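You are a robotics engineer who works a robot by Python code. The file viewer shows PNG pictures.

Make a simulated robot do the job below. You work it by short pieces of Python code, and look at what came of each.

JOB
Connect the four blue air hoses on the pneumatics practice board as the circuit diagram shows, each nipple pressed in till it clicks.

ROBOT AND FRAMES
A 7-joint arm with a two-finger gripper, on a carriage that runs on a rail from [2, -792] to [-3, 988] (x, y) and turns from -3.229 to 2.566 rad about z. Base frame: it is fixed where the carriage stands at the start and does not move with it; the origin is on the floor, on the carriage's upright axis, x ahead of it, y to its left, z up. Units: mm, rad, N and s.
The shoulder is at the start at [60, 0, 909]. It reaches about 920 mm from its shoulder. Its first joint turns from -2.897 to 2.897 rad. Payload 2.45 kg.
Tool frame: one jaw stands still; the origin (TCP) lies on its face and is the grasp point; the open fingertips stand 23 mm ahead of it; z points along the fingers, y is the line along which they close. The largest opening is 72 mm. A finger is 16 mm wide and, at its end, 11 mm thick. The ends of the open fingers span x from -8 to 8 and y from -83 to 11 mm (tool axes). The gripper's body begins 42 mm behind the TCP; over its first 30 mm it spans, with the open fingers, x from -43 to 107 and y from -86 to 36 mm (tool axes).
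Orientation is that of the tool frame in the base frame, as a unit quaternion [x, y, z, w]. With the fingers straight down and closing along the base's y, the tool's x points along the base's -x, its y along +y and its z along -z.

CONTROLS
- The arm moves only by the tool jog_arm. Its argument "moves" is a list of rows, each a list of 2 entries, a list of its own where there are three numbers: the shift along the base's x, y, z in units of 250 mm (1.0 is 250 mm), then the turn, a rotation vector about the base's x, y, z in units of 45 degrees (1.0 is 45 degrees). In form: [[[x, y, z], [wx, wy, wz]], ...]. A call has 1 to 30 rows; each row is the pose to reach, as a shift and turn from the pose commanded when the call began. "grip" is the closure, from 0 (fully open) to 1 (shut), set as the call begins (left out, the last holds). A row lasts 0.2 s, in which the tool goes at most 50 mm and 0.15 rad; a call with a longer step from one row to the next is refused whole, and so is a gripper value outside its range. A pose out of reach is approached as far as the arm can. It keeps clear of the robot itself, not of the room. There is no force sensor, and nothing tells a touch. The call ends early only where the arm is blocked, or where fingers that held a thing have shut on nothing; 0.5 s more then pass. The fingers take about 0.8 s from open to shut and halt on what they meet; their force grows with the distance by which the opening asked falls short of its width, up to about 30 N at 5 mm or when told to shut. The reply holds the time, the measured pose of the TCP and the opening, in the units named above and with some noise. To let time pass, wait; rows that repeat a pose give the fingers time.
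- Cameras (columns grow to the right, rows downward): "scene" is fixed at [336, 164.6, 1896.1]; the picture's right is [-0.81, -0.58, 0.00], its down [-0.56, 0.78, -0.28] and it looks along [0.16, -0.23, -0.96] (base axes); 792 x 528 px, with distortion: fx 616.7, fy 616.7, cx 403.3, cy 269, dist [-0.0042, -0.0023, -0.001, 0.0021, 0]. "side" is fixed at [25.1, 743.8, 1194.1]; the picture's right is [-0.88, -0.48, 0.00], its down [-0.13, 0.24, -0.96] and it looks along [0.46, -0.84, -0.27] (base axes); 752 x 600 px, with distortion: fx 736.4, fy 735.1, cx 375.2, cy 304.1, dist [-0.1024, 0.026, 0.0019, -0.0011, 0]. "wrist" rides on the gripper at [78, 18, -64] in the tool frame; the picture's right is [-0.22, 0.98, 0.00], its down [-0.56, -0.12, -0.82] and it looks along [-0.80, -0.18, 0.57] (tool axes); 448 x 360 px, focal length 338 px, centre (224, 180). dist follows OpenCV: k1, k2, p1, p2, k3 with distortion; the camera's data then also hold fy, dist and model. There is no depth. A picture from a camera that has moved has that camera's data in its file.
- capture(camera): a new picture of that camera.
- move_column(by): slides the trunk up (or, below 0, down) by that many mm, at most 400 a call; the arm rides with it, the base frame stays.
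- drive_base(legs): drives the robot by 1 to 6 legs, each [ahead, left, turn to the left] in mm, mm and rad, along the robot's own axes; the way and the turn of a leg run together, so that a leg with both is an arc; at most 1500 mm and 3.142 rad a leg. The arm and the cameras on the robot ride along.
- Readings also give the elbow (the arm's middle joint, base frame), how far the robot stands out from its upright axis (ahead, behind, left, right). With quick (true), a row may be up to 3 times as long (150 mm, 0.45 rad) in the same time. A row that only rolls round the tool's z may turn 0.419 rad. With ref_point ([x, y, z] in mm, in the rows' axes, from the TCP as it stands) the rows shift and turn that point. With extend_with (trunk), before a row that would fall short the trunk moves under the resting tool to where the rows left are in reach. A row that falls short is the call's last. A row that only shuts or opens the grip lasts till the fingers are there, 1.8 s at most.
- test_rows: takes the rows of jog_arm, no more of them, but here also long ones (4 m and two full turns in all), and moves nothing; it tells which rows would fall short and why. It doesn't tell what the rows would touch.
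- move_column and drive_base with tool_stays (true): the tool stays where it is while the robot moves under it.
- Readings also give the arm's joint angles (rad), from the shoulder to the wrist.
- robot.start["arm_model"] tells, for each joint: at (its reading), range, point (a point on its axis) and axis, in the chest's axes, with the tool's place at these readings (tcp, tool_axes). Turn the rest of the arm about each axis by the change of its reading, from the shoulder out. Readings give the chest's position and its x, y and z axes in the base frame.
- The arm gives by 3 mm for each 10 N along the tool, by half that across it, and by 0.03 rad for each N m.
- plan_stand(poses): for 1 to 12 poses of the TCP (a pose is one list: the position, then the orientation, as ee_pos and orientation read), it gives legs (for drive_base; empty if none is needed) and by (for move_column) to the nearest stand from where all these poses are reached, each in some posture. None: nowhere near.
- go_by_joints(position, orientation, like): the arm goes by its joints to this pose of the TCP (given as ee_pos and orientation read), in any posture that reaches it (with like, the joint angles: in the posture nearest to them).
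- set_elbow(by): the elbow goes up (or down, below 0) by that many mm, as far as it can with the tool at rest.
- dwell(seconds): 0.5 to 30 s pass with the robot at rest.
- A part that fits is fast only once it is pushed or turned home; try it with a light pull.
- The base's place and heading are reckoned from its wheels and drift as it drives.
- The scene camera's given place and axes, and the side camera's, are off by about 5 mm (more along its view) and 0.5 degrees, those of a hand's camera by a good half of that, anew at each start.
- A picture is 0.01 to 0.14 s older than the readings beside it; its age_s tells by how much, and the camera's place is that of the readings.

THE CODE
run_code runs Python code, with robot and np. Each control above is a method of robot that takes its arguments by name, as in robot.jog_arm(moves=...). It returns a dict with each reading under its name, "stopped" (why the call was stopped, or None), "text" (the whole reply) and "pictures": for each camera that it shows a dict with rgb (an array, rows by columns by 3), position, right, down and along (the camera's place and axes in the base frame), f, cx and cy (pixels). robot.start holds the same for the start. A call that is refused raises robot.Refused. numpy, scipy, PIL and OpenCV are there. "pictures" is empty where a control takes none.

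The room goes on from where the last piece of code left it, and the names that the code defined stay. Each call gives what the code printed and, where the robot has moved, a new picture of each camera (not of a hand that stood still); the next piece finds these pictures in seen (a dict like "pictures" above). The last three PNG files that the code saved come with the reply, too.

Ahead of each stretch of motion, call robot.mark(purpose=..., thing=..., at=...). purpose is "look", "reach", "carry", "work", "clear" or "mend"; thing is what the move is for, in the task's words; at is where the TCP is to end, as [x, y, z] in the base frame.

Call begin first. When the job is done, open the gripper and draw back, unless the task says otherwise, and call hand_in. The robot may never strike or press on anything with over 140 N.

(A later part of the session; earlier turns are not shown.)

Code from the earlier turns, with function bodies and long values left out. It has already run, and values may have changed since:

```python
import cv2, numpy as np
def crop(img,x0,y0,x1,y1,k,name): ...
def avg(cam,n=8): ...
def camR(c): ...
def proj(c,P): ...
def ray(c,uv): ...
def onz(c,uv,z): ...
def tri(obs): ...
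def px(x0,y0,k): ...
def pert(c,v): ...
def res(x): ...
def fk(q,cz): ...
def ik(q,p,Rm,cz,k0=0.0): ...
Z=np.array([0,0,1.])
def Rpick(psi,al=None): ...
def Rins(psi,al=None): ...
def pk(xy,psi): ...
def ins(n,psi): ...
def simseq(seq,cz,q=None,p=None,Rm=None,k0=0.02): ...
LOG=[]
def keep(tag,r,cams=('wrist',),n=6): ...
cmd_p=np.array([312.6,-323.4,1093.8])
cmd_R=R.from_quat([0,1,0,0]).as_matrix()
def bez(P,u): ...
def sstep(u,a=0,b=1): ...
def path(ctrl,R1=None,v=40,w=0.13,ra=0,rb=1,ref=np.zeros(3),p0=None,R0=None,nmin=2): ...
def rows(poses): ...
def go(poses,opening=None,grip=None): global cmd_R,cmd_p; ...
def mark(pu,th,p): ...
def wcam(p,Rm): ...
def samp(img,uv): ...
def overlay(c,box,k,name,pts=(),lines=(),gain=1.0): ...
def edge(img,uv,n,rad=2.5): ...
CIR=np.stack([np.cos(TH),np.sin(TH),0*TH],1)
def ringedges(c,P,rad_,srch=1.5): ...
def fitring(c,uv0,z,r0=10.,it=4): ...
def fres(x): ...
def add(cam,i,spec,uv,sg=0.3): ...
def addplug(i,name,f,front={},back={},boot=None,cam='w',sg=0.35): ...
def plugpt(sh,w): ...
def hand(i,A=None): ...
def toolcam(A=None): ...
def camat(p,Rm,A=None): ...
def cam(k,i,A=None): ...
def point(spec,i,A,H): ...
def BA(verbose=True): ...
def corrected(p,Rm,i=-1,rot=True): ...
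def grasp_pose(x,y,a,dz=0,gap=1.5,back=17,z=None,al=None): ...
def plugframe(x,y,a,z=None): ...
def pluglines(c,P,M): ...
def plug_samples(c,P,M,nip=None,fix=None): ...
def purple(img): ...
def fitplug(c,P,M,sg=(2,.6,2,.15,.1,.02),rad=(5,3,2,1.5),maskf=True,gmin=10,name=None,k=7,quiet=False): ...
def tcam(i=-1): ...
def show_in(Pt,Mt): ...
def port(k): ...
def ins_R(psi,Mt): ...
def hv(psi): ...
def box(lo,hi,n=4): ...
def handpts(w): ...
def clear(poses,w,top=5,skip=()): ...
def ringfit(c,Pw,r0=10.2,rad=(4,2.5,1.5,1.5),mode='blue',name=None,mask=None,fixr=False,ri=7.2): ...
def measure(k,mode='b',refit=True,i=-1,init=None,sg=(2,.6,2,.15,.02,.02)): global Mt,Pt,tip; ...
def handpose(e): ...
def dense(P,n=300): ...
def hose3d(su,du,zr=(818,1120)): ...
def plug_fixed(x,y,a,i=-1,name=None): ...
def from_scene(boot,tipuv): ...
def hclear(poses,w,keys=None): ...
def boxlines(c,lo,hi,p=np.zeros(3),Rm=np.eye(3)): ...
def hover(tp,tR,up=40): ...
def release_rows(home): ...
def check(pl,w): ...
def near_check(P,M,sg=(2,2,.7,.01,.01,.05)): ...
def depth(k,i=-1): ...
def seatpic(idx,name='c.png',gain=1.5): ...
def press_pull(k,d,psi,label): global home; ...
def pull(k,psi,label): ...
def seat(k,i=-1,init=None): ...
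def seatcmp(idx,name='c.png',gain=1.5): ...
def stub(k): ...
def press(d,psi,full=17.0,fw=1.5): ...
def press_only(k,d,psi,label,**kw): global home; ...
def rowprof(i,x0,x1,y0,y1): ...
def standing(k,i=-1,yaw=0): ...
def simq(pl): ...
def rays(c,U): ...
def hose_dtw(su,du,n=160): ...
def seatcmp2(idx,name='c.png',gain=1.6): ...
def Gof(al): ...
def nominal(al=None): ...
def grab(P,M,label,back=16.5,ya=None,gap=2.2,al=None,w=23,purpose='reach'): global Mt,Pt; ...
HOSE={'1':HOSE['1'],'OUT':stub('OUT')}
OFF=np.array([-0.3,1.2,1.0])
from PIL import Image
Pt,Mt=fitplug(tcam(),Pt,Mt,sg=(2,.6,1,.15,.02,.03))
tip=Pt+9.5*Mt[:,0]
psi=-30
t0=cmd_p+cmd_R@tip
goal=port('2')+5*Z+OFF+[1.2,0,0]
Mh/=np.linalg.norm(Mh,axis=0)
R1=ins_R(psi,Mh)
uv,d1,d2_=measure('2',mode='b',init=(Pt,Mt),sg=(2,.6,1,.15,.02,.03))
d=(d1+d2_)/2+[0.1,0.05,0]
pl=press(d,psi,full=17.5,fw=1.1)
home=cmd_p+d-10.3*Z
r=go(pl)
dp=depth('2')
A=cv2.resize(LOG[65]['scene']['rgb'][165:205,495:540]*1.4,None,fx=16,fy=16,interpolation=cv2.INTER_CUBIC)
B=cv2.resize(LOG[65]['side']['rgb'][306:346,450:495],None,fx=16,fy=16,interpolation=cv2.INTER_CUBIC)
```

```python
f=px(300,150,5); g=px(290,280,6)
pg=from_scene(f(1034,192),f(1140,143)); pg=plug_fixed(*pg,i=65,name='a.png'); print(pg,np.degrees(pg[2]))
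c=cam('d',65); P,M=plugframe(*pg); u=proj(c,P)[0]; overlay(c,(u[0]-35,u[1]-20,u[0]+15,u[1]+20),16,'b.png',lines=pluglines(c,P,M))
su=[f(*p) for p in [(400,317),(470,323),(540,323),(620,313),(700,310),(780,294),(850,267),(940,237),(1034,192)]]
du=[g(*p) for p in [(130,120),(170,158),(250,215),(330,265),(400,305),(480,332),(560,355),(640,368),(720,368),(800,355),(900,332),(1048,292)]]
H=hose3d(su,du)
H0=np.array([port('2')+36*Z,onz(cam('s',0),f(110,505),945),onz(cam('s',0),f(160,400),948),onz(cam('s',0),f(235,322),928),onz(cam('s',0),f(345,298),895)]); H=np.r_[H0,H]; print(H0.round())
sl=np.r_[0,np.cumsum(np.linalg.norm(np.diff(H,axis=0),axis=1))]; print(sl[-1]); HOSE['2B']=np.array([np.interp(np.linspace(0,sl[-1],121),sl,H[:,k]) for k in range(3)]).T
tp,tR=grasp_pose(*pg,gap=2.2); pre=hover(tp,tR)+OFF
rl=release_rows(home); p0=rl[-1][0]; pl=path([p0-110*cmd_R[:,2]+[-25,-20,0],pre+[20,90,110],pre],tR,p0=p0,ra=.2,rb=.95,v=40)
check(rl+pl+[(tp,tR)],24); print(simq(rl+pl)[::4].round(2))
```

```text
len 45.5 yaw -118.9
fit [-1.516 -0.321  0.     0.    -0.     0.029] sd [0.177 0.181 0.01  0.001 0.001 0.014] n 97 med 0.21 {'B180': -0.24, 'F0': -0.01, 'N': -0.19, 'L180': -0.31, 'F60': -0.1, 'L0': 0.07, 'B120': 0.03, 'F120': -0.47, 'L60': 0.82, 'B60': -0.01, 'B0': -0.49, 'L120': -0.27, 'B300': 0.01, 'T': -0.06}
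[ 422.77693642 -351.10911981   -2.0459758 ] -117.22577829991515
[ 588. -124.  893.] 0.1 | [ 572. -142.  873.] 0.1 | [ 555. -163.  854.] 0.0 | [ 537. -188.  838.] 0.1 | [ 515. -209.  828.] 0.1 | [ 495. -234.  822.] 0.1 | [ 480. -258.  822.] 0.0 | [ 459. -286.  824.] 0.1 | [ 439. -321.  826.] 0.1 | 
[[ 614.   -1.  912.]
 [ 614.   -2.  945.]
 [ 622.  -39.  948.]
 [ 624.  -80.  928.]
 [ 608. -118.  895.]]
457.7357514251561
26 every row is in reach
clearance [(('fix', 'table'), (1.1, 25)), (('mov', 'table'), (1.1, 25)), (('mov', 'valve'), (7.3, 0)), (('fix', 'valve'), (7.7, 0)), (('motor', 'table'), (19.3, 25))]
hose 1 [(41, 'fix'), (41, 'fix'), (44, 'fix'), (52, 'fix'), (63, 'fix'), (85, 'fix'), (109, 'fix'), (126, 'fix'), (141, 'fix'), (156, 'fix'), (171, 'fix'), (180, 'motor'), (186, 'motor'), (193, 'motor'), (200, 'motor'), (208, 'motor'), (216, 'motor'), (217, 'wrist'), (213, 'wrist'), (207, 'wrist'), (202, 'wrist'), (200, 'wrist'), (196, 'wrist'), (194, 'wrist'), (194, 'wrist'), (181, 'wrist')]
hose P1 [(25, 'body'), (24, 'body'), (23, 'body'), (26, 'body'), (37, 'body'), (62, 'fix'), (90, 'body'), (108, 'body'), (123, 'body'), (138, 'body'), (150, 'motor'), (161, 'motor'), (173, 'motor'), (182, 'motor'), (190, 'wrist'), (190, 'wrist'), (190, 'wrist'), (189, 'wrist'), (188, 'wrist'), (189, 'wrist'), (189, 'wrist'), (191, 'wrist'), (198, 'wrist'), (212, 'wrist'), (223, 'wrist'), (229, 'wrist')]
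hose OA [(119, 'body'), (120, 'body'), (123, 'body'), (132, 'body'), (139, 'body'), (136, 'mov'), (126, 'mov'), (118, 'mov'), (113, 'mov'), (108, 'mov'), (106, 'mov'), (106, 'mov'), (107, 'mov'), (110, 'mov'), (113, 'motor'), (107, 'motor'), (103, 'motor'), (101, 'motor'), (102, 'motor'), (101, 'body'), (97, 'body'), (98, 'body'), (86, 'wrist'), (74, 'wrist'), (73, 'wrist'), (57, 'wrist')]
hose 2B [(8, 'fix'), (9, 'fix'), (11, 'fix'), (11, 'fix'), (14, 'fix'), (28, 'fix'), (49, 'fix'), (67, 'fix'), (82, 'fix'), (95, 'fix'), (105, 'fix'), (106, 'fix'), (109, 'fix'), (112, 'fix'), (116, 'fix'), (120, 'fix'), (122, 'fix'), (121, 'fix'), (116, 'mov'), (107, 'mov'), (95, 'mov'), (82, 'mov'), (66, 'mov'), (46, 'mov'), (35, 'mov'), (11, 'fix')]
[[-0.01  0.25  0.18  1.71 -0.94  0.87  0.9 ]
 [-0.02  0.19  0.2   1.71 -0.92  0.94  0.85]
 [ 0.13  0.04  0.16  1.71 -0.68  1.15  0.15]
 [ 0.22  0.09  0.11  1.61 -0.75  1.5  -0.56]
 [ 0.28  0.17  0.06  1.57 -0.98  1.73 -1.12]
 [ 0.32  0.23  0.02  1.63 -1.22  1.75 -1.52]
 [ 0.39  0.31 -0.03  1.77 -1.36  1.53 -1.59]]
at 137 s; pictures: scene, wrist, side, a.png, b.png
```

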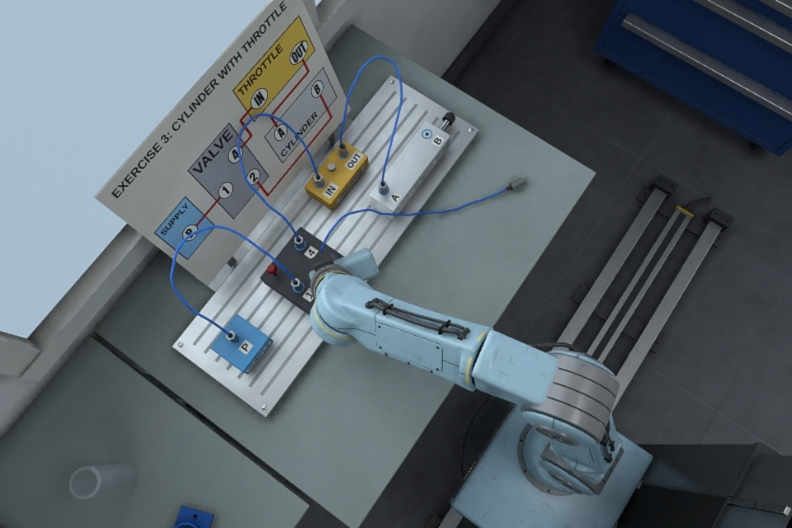

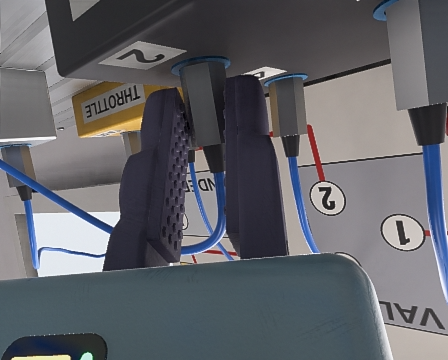

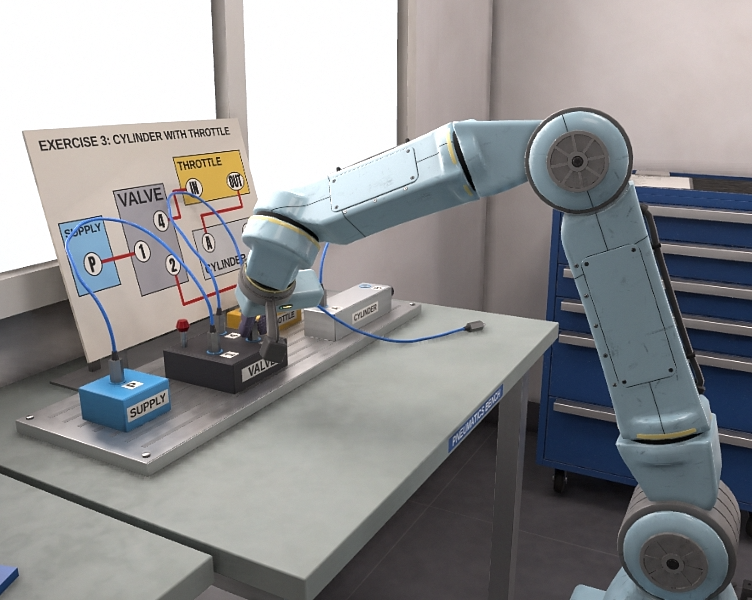

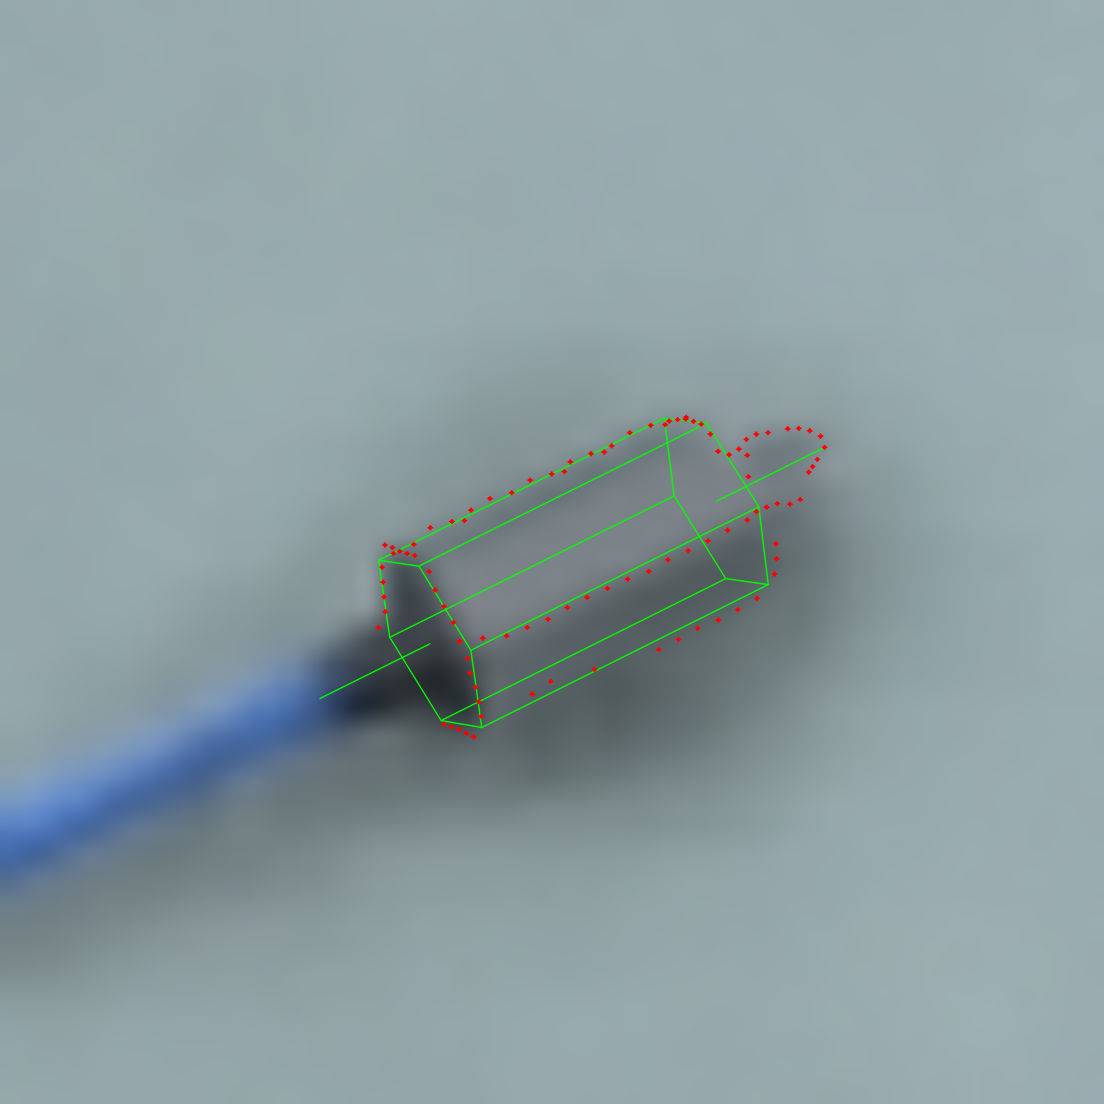

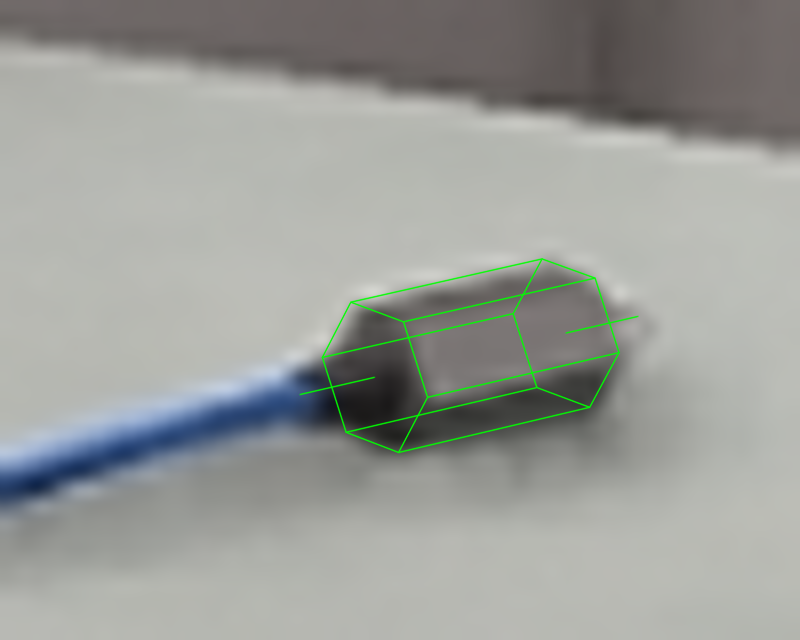

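```python
mark('clear','let go of the nipple in valve port 2',pl[1][0]); go(rl+pl[:2],opening=23.5)
mark('reach','fourth blue air hose, its free nipple',pre); r=go(pl[2:]); keep('pre10',r,('wrist','scene','side'))
P,M=fitplug(cam('w',len(LOG)-1),*plugframe(*pg),sg=(3,3,.5,.03,.02,.1),name='a.png'); print(P,np.degrees(np.arctan2(M[1,0],M[0,0])))
c=cam('d',len(LOG)-1); overlay(c,(195,295,285,365),12,'b.png',lines=sum([pluglines(c,*standing(k,yaw=y)) for k,y in [('1',20),('2',-30),('4',-35)]],[]),gain=1.4)
```

```text
pre10 66 stop None t 143.1 p [ 421.1 -311.7  880.2] p-cmd [ 0.85 -1.62 -2.72] rot [0.001  0.0039 0.0008] w 23.6 q [ 0.367  0.318 -0.059  1.766 -1.349  1.522 -1.588] chest [  0.1   0.  747.2]
   cam in tool [ 77.11  17.83 -64.34] [-0.8005 -0.1789  0.572 ]
fit [ 1.431  0.637  0.038  0.003  0.002 -0.015] sd [0.086 0.098 0.354 0.007 0.008 0.003] n 98 med 0.12 {'F0': 0.14, 'N': -0.8, 'L180': -0.07, 'F60': -0.08, 'L0': 0.01, 'B120': 0.05, 'F120': -0.06, 'L60': 0.07, 'B60': -0.06, 'B0': -0.35, 'L120': -0.05, 'T': 0.01}
[ 422.45944074 -352.55321461  827.11392799] -118.09780856399126
at 143 s; pictures: scene, wrist, side, a.png, b.png
```

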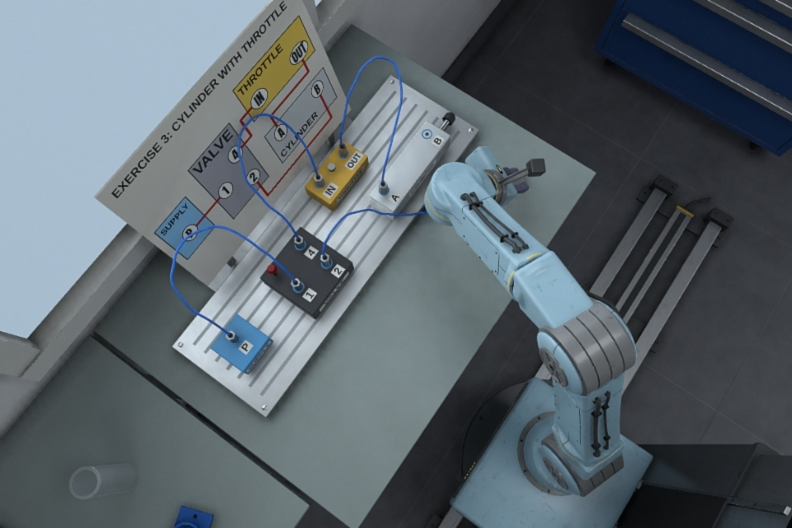

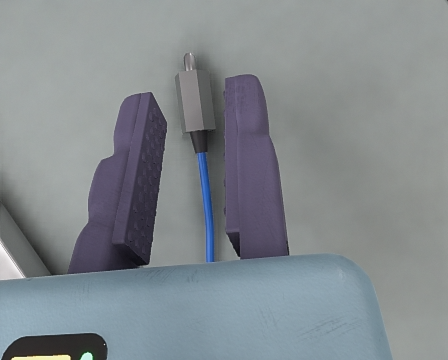

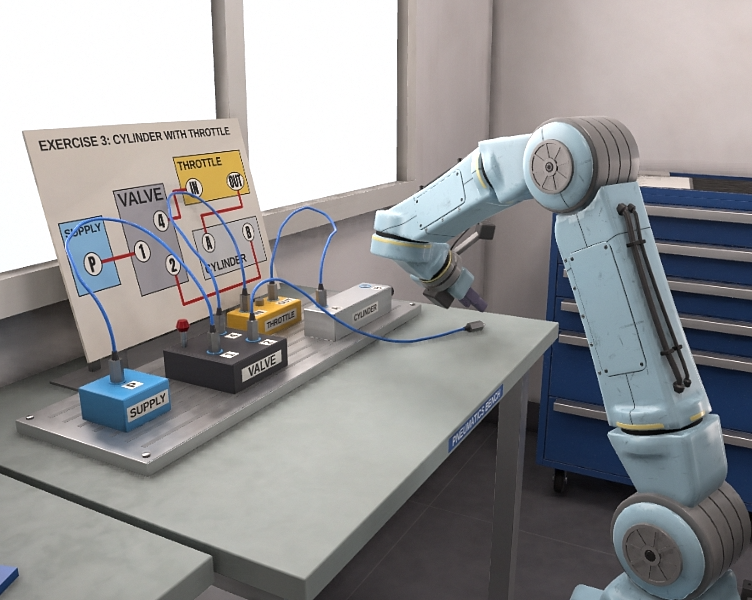

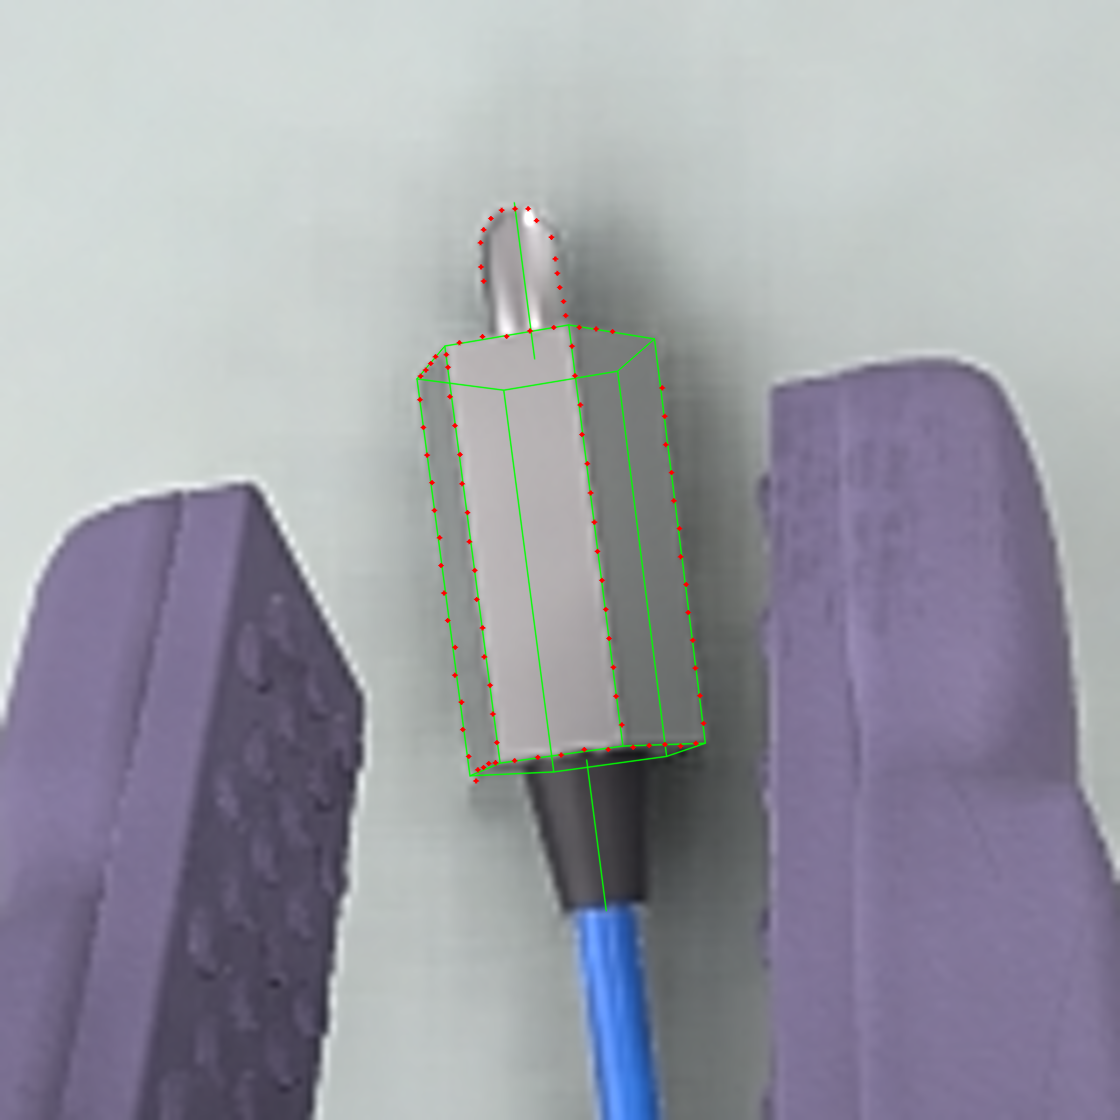

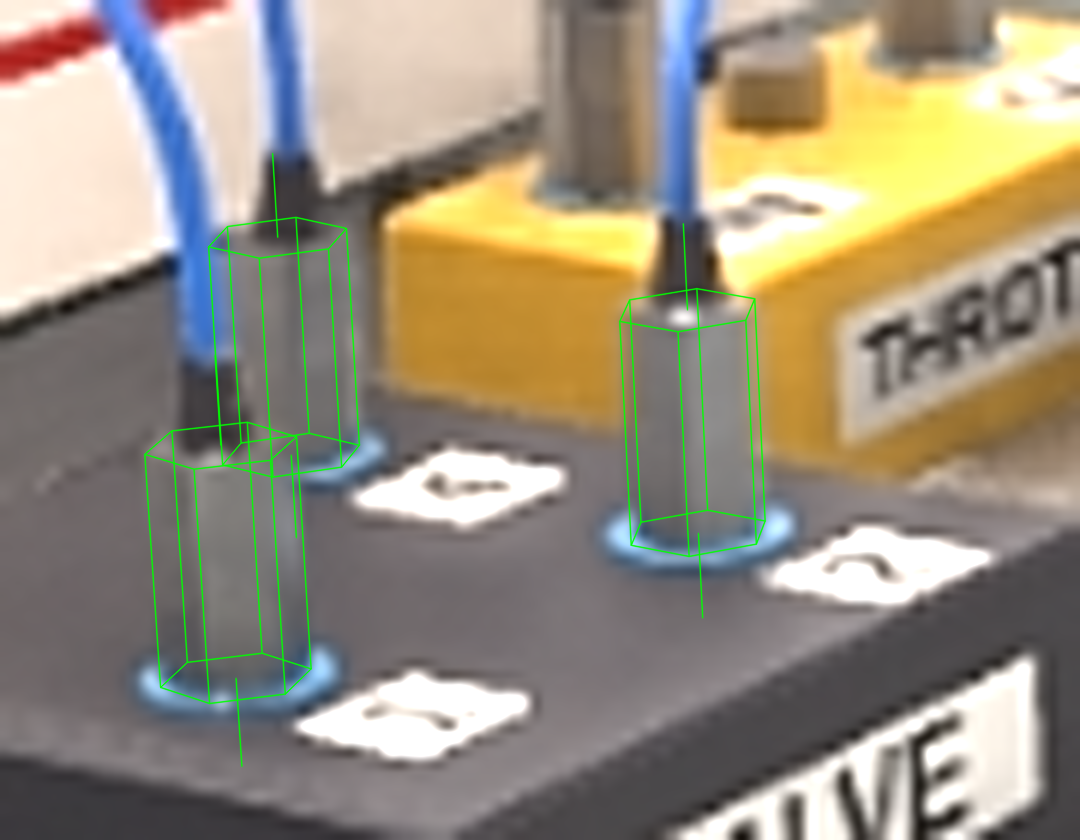

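```python
def heights(keys,n=20,name='a.png'):
    d_,_=avg('side',n); c=dict(cam('d',0)); c['rgb']=d_['rgb']; ims=[]
    for k in keys:
        zz=np.arange(28,46,.1); best=None
        # follow the plug's axis: blue of the hose against black of the boot
        for off in np.arange(-2.5,2.6,.25):
            uv=proj(c,port(k)+np.outer(zz,Z))+[off,0]; s=samp(c['rgb'],uv[None])[0]; b=s[:,2]-s[:,0]
            sc=b[(zz>39)&(zz<42)].mean()
            if best is None or sc>best[0]: best=(sc,off,s[:,2],b)
        out=[]
        for b in best[2:]:
            lo=b[(zz>30)&(zz<33)].mean(); hi=b[(zz>39)&(zz<42)].mean(); j=np.where((b>(lo+hi)/2)&(zz>32))[0][0]; out.append(round(float(zz[j]),1))
        print(k,'boot top above ring',out,'off',best[1])
        u=proj(c,port(k))[0]; overlay(c,(int(u[0])-14,int(u[1])-40,int(u[0])+12,int(u[1])+8),8,'t.png',lines=[proj(c,port(k)+36*Z+3*CIR),proj(c,port(k)+10.2*CIR)],gain=1.3); ims.append(np.array(Image.open('t.png')))
    Image.fromarray(np.hstack(ims)).save(name)
heights(['P','1','2','4','IN','OUT','A'])
```

```text
P boot top above ring [35.7, 35.8] off 0.75
1 boot top above ring [35.1, 35.6] off -1.0
2 boot top above ring [36.3, 36.5] off -0.25
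4 boot top above ring [35.3, 35.4] off 1.0
IN boot top above ring [34.7, 34.6] off 0.5
OUT boot top above ring [32.0, 32.0] off -0.5
A boot top above ring [34.9, 35.7] off -0.5
at 143 s; pictures: t.png, a.png
```

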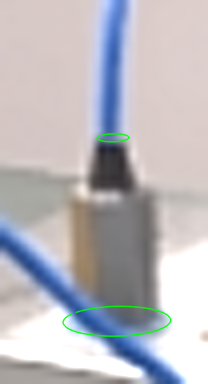

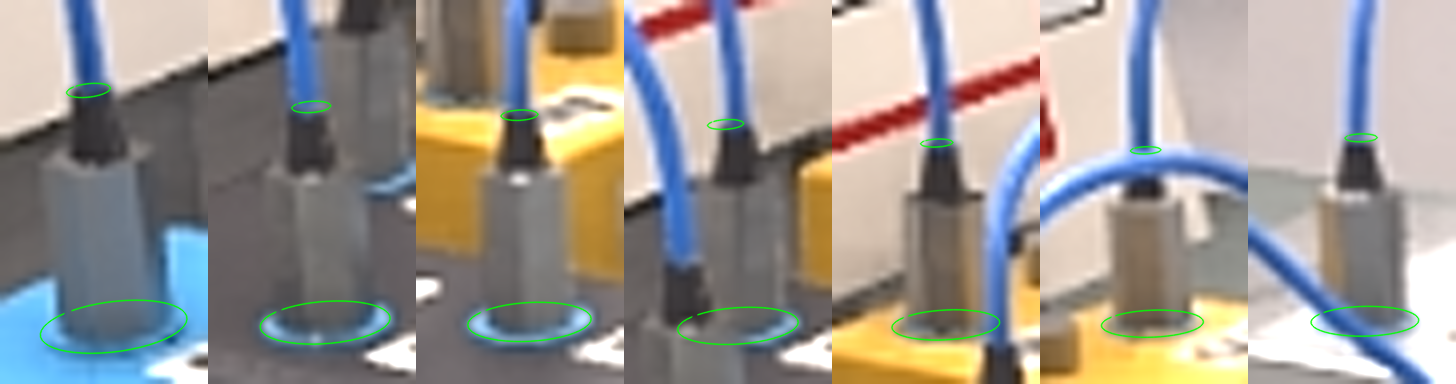

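```python
def strip(idx,name):
    ims=[]
    for i in idx:
        im=cv2.resize(LOG[i]['wrist']['rgb'][48:92,164:240],None,fx=6,fy=6,interpolation=cv2.INTER_CUBIC); im=np.clip(255*(np.clip(im,0,255)/255*1.2)**.7,0,255).astype(np.uint8)
        cv2.putText(im,'%d %s %.1f'%(i,LOG[i]['tag'],(LOG[i]['cp']-hand(i)[0])[2]),(5,18),0,.6,(255,255,0),2); ims.append(im)
    while len(ims)%4: ims.append(ims[0]*0)
    Image.fromarray(np.vstack([np.hstack(ims[j:j+4]) for j in range(0,len(ims),4)])).save(name)
strip([8,9,10,10,16,17,18,19,24,25,26,26,32,33,39,40,46,47,52,53,58,59,64,65],'a.png')
for i in [8,9,10,16,17,18,19,24,25,26,32,33,39,40,46,47,52,53,58,59,64,65]: print(i,LOG[i]['tag'],hand(i)[0].round(2),LOG[i]['p'],(LOG[i]['cp']-hand(i)[0]).round(2))
```

```text
8 p1 [660.55  11.99 907.32] [660.2  11.8 907.9] [ 0.71 -1.1  -5.7 ]
9 p1b [661.03  12.65 903.9 ] [660.7  13.6 904. ] [ 2.05 -2.83 -5.27]
10 pull1 [661.06  12.39 904.34] [660.9  13.4 904.2] [-1.43 -0.73  2.98]
16 press [ 700.9  -107.39  902.41] [ 699.9 -107.6  903.1] [ 0.48  0.96 -6.39]
17 pull [ 699.62 -108.03  902.94] [ 699.4 -107.9  902.8] [-1.46  1.43  1.97]
18 press [ 698.93 -108.25  900.85] [ 698.8 -107.9  900.9] [ 0.13  1.7  -5.34]
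19 pull [ 698.44 -107.49  901.53] [ 699.  -107.9  901.1] [-0.48  0.89  2.68]
24 press [ 606.33 -152.49  909.87] [ 605.8 -153.2  909.5] [ 1.15  0.24 -7.06]
25 press [ 605.86 -152.87  909.71] [ 605.6 -153.1  909.4] [ 0.91  0.7  -8.2 ]
26 pull [ 605.97 -152.68  910.16] [ 606.1 -153.5  909.8] [-0.48  2.1   1.85]
32 press [ 699.06 -190.35  901.48] [ 698.6 -189.2  901.6] [ 1.35  1.5  -7.29]
33 pull [ 700.28 -191.13  902.17] [ 701.  -190.7  902.1] [-1.28  1.01  1.92]
39 press [ 709.   -173.22  898.92] [ 708.7 -172.2  898.9] [ 1.18  1.13 -4.64]
40 pull [ 709.41 -173.06  899.7 ] [ 709.2 -172.4  899.2] [-0.85  1.98  4.48]
46 press [ 593.64 -160.18  905.76] [ 593.7 -159.9  905.8] [ 3.03  1.68 -5.06]
47 pull [ 593.64 -160.03  906.55] [ 594.1 -160.   906.2] [1.24 1.53 3.55]
52 press [613.16  63.33 904.51] [612.4  62.9 904.4] [ 1.92  1.13 -5.43]
53 pull [613.18  63.53 905.35] [612.8  62.9 904.7] [0.1  0.28 3.63]
58 press [652.9  209.19 905.11] [653.1 209.5 905.1] [ 2.66  0.07 -6.64]
59 pull [653.1  209.19 905.72] [653.4 209.2 905.3] [0.9  1.17 2.65]
64 press [606.63  12.82 905.47] [606.7  13.4 904.9] [ 1.64 -0.23 -7.11]
65 pull [606.36  12.42 905.7 ] [606.8  13.3 905. ] [0.27 1.12 2.56]
at 143 s; pictures: a.png
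```

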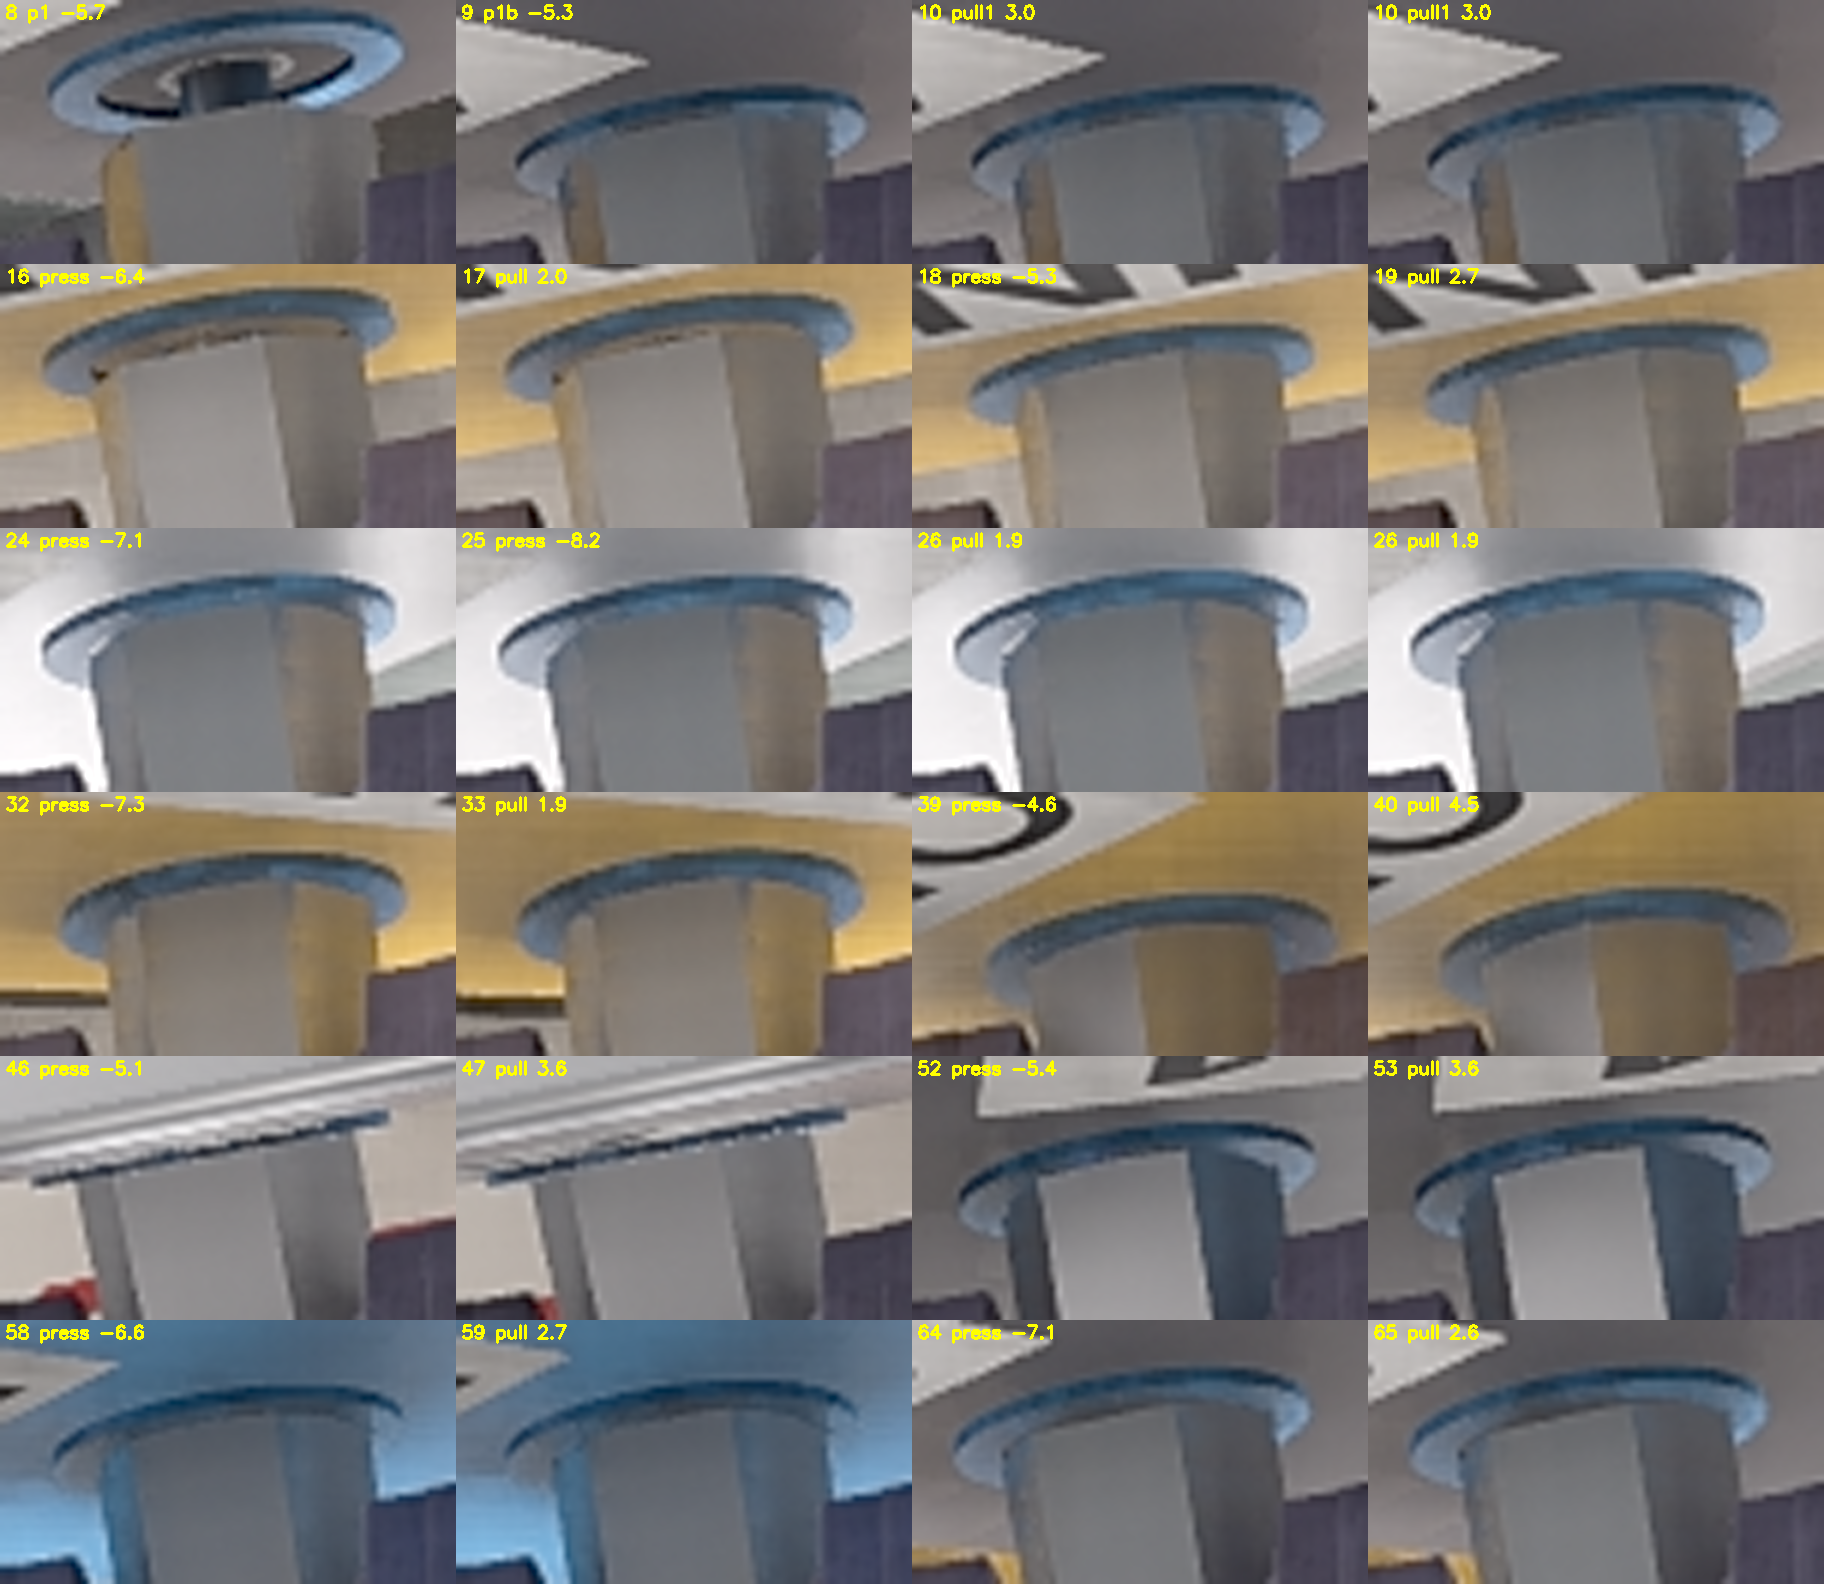

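```python
d_,_=avg('side',30); c=dict(cam('d',0)); c['rgb']=d_['rgb']
for k,y in [('1',20),('2',-30),('4',-35),('IN',-5)]:
    try:
        uv,Q=ringfit(cam('d',0),port(k),mode='b' if k!='IN' else 'blue',fixr=True,rad=(1.5,1,1)); print(k,'ring offset',(Q-port(k)).round(2))
    except Exception as e: print(e)
ims=[]
for k,y in [('1',20),('2',-30),('4',-35)]:
    u=proj(c,port(k))[0]; x0,y0=int(u[0])-12,int(u[1])-34
    im=cv2.resize(c['rgb'][y0:y0+42,x0:x0+22],None,fx=24,fy=24,interpolation=cv2.INTER_NEAREST); im=np.clip(255*(im/255*1.2)**.8,0,255).astype(np.uint8)
    for h in [0,26,36]:
        v=(proj(c,port(k)+h*Z)[0]-[x0,y0])*24; cv2.line(im,(0,int(v[1])),(90,int(v[1])),(0,255,0),1); cv2.line(im,(440,int(v[1])),(528,int(v[1])),(0,255,0),1); cv2.circle(im,(int(v[0]),int(v[1])),3,(255,0,0),-1)
    ims.append(im)
Image.fromarray(np.hstack(ims)).save('a.png')
```

```text
ring [-0.22  0.21  0.    0.22] dist 957.1 n 91 rms 0.24 uv [214.82 351.11]
1 ring offset [-0.12 -0.2   0.2 ]
ring [-0.03  0.06  0.    0.29] dist 994.0 n 92 rms 0.25 uv [253.22 339.16]
2 ring offset [-0.01 -0.04  0.06]
ring [-0.26  0.08  0.    0.25] dist 1029.0 n 91 rms 0.24 uv [219.44 332.64]
4 ring offset [-0.18 -0.18  0.07]
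ring [0. 0. 0. 0.] dist 1141.0 n 0 rms 0.0 uv [245.23 310.6 ]
IN ring offset [0. 0. 0.]
at 143 s; pictures: a.png
```

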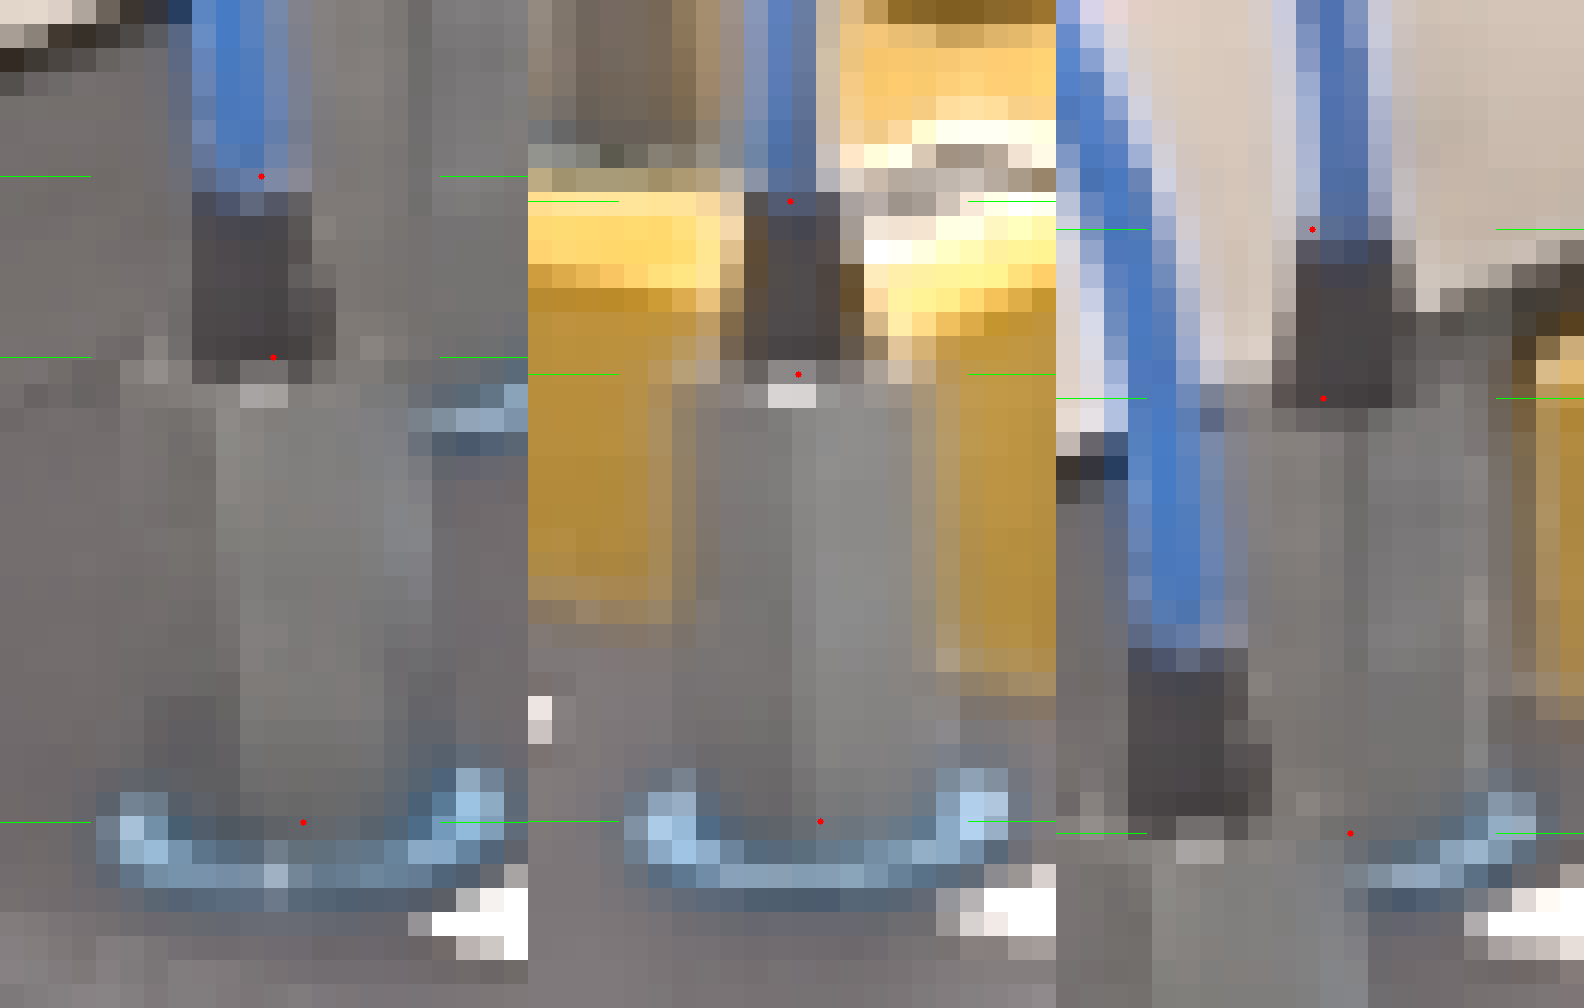

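```python
s_,_=avg('scene',30); cs=dict(cam('s',0)); cs['rgb']=s_['rgb']; cd=c
ims=[]
for k,y in [('1',20),('2',-30),('4',-35),('P',-35)]:
    u=proj(cs,port(k))[0]; overlay(cs,(int(u[0])-11,int(u[1])-15,int(u[0])+9,int(u[1])+9),20,'t.png',lines=[proj(cs,port(k)+10.2*CIR),proj(cs,port(k)+25.7*Z+8*CIR)],gain=1.5); ims.append(np.array(Image.open('t.png')))
Image.fromarray(np.hstack(ims)).save('a.png')
ims=[]
for i in [27,30,34,35,36,41,42,48,60]:
    c_=cam('d',i); u=proj(c_,port('A'))[0]; overlay(c_,(int(u[0])-11,int(u[1])-36,int(u[0])+11,int(u[1])+8),8,'t.png',lines=[proj(c_,port('A')+36*Z+3*CIR)],gain=1.1); ims.append(np.array(Image.open('t.png')))
Image.fromarray(np.hstack(ims)).save('b.png')
ims=[]
for i in [20,27,41,48,60]:
  for k in ['4','IN']:
    c_=cam('d',i); u=proj(c_,port(k))[0]; overlay(c_,(int(u[0])-11,int(u[1])-36,int(u[0])+11,int(u[1])+8),8,'t.png',lines=[proj(c_,port(k)+36*Z+3*CIR)],gain=1.1); ims.append(np.array(Image.open('t.png')))
Image.fromarray(np.hstack(ims)).save('c.png')
```

```text
at 143 s; pictures: b.png, t.png, c.png
```

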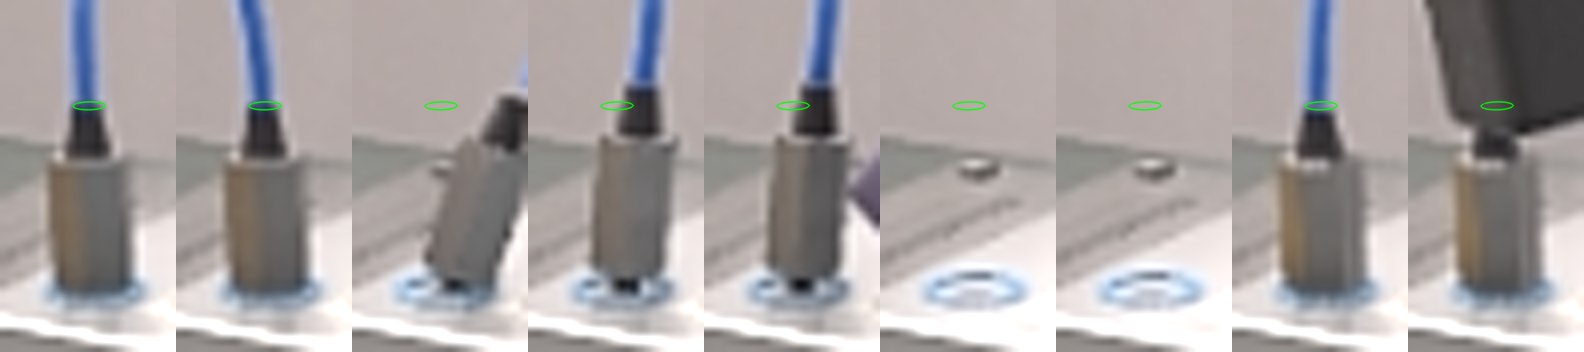

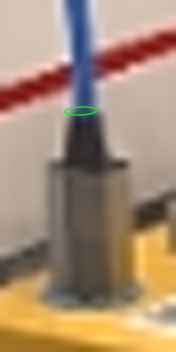

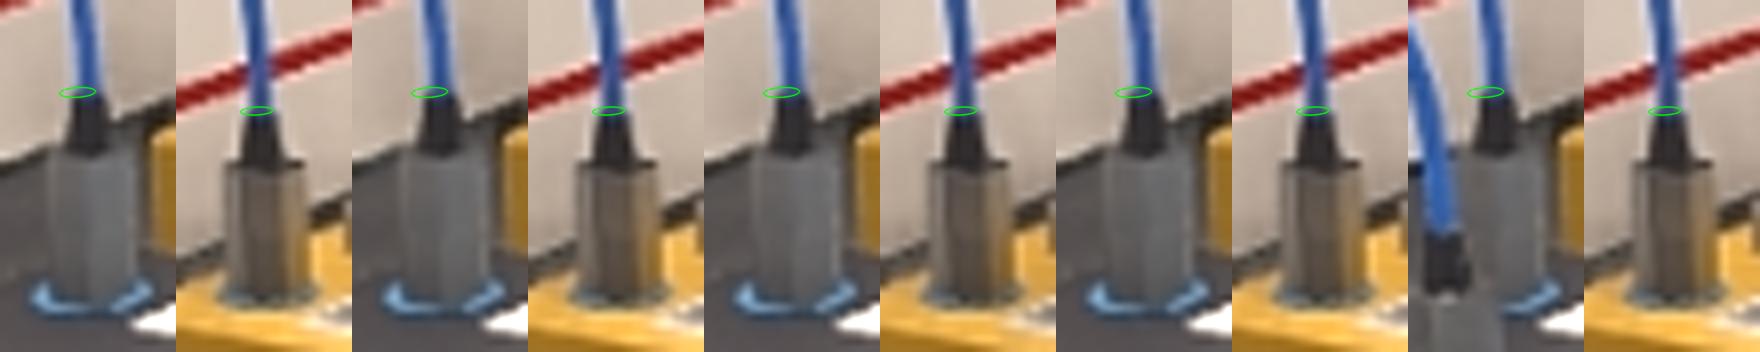

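```python
Image.open('a.png').save('b.png')
```

```text
at 143 s; pictures: b.png
```

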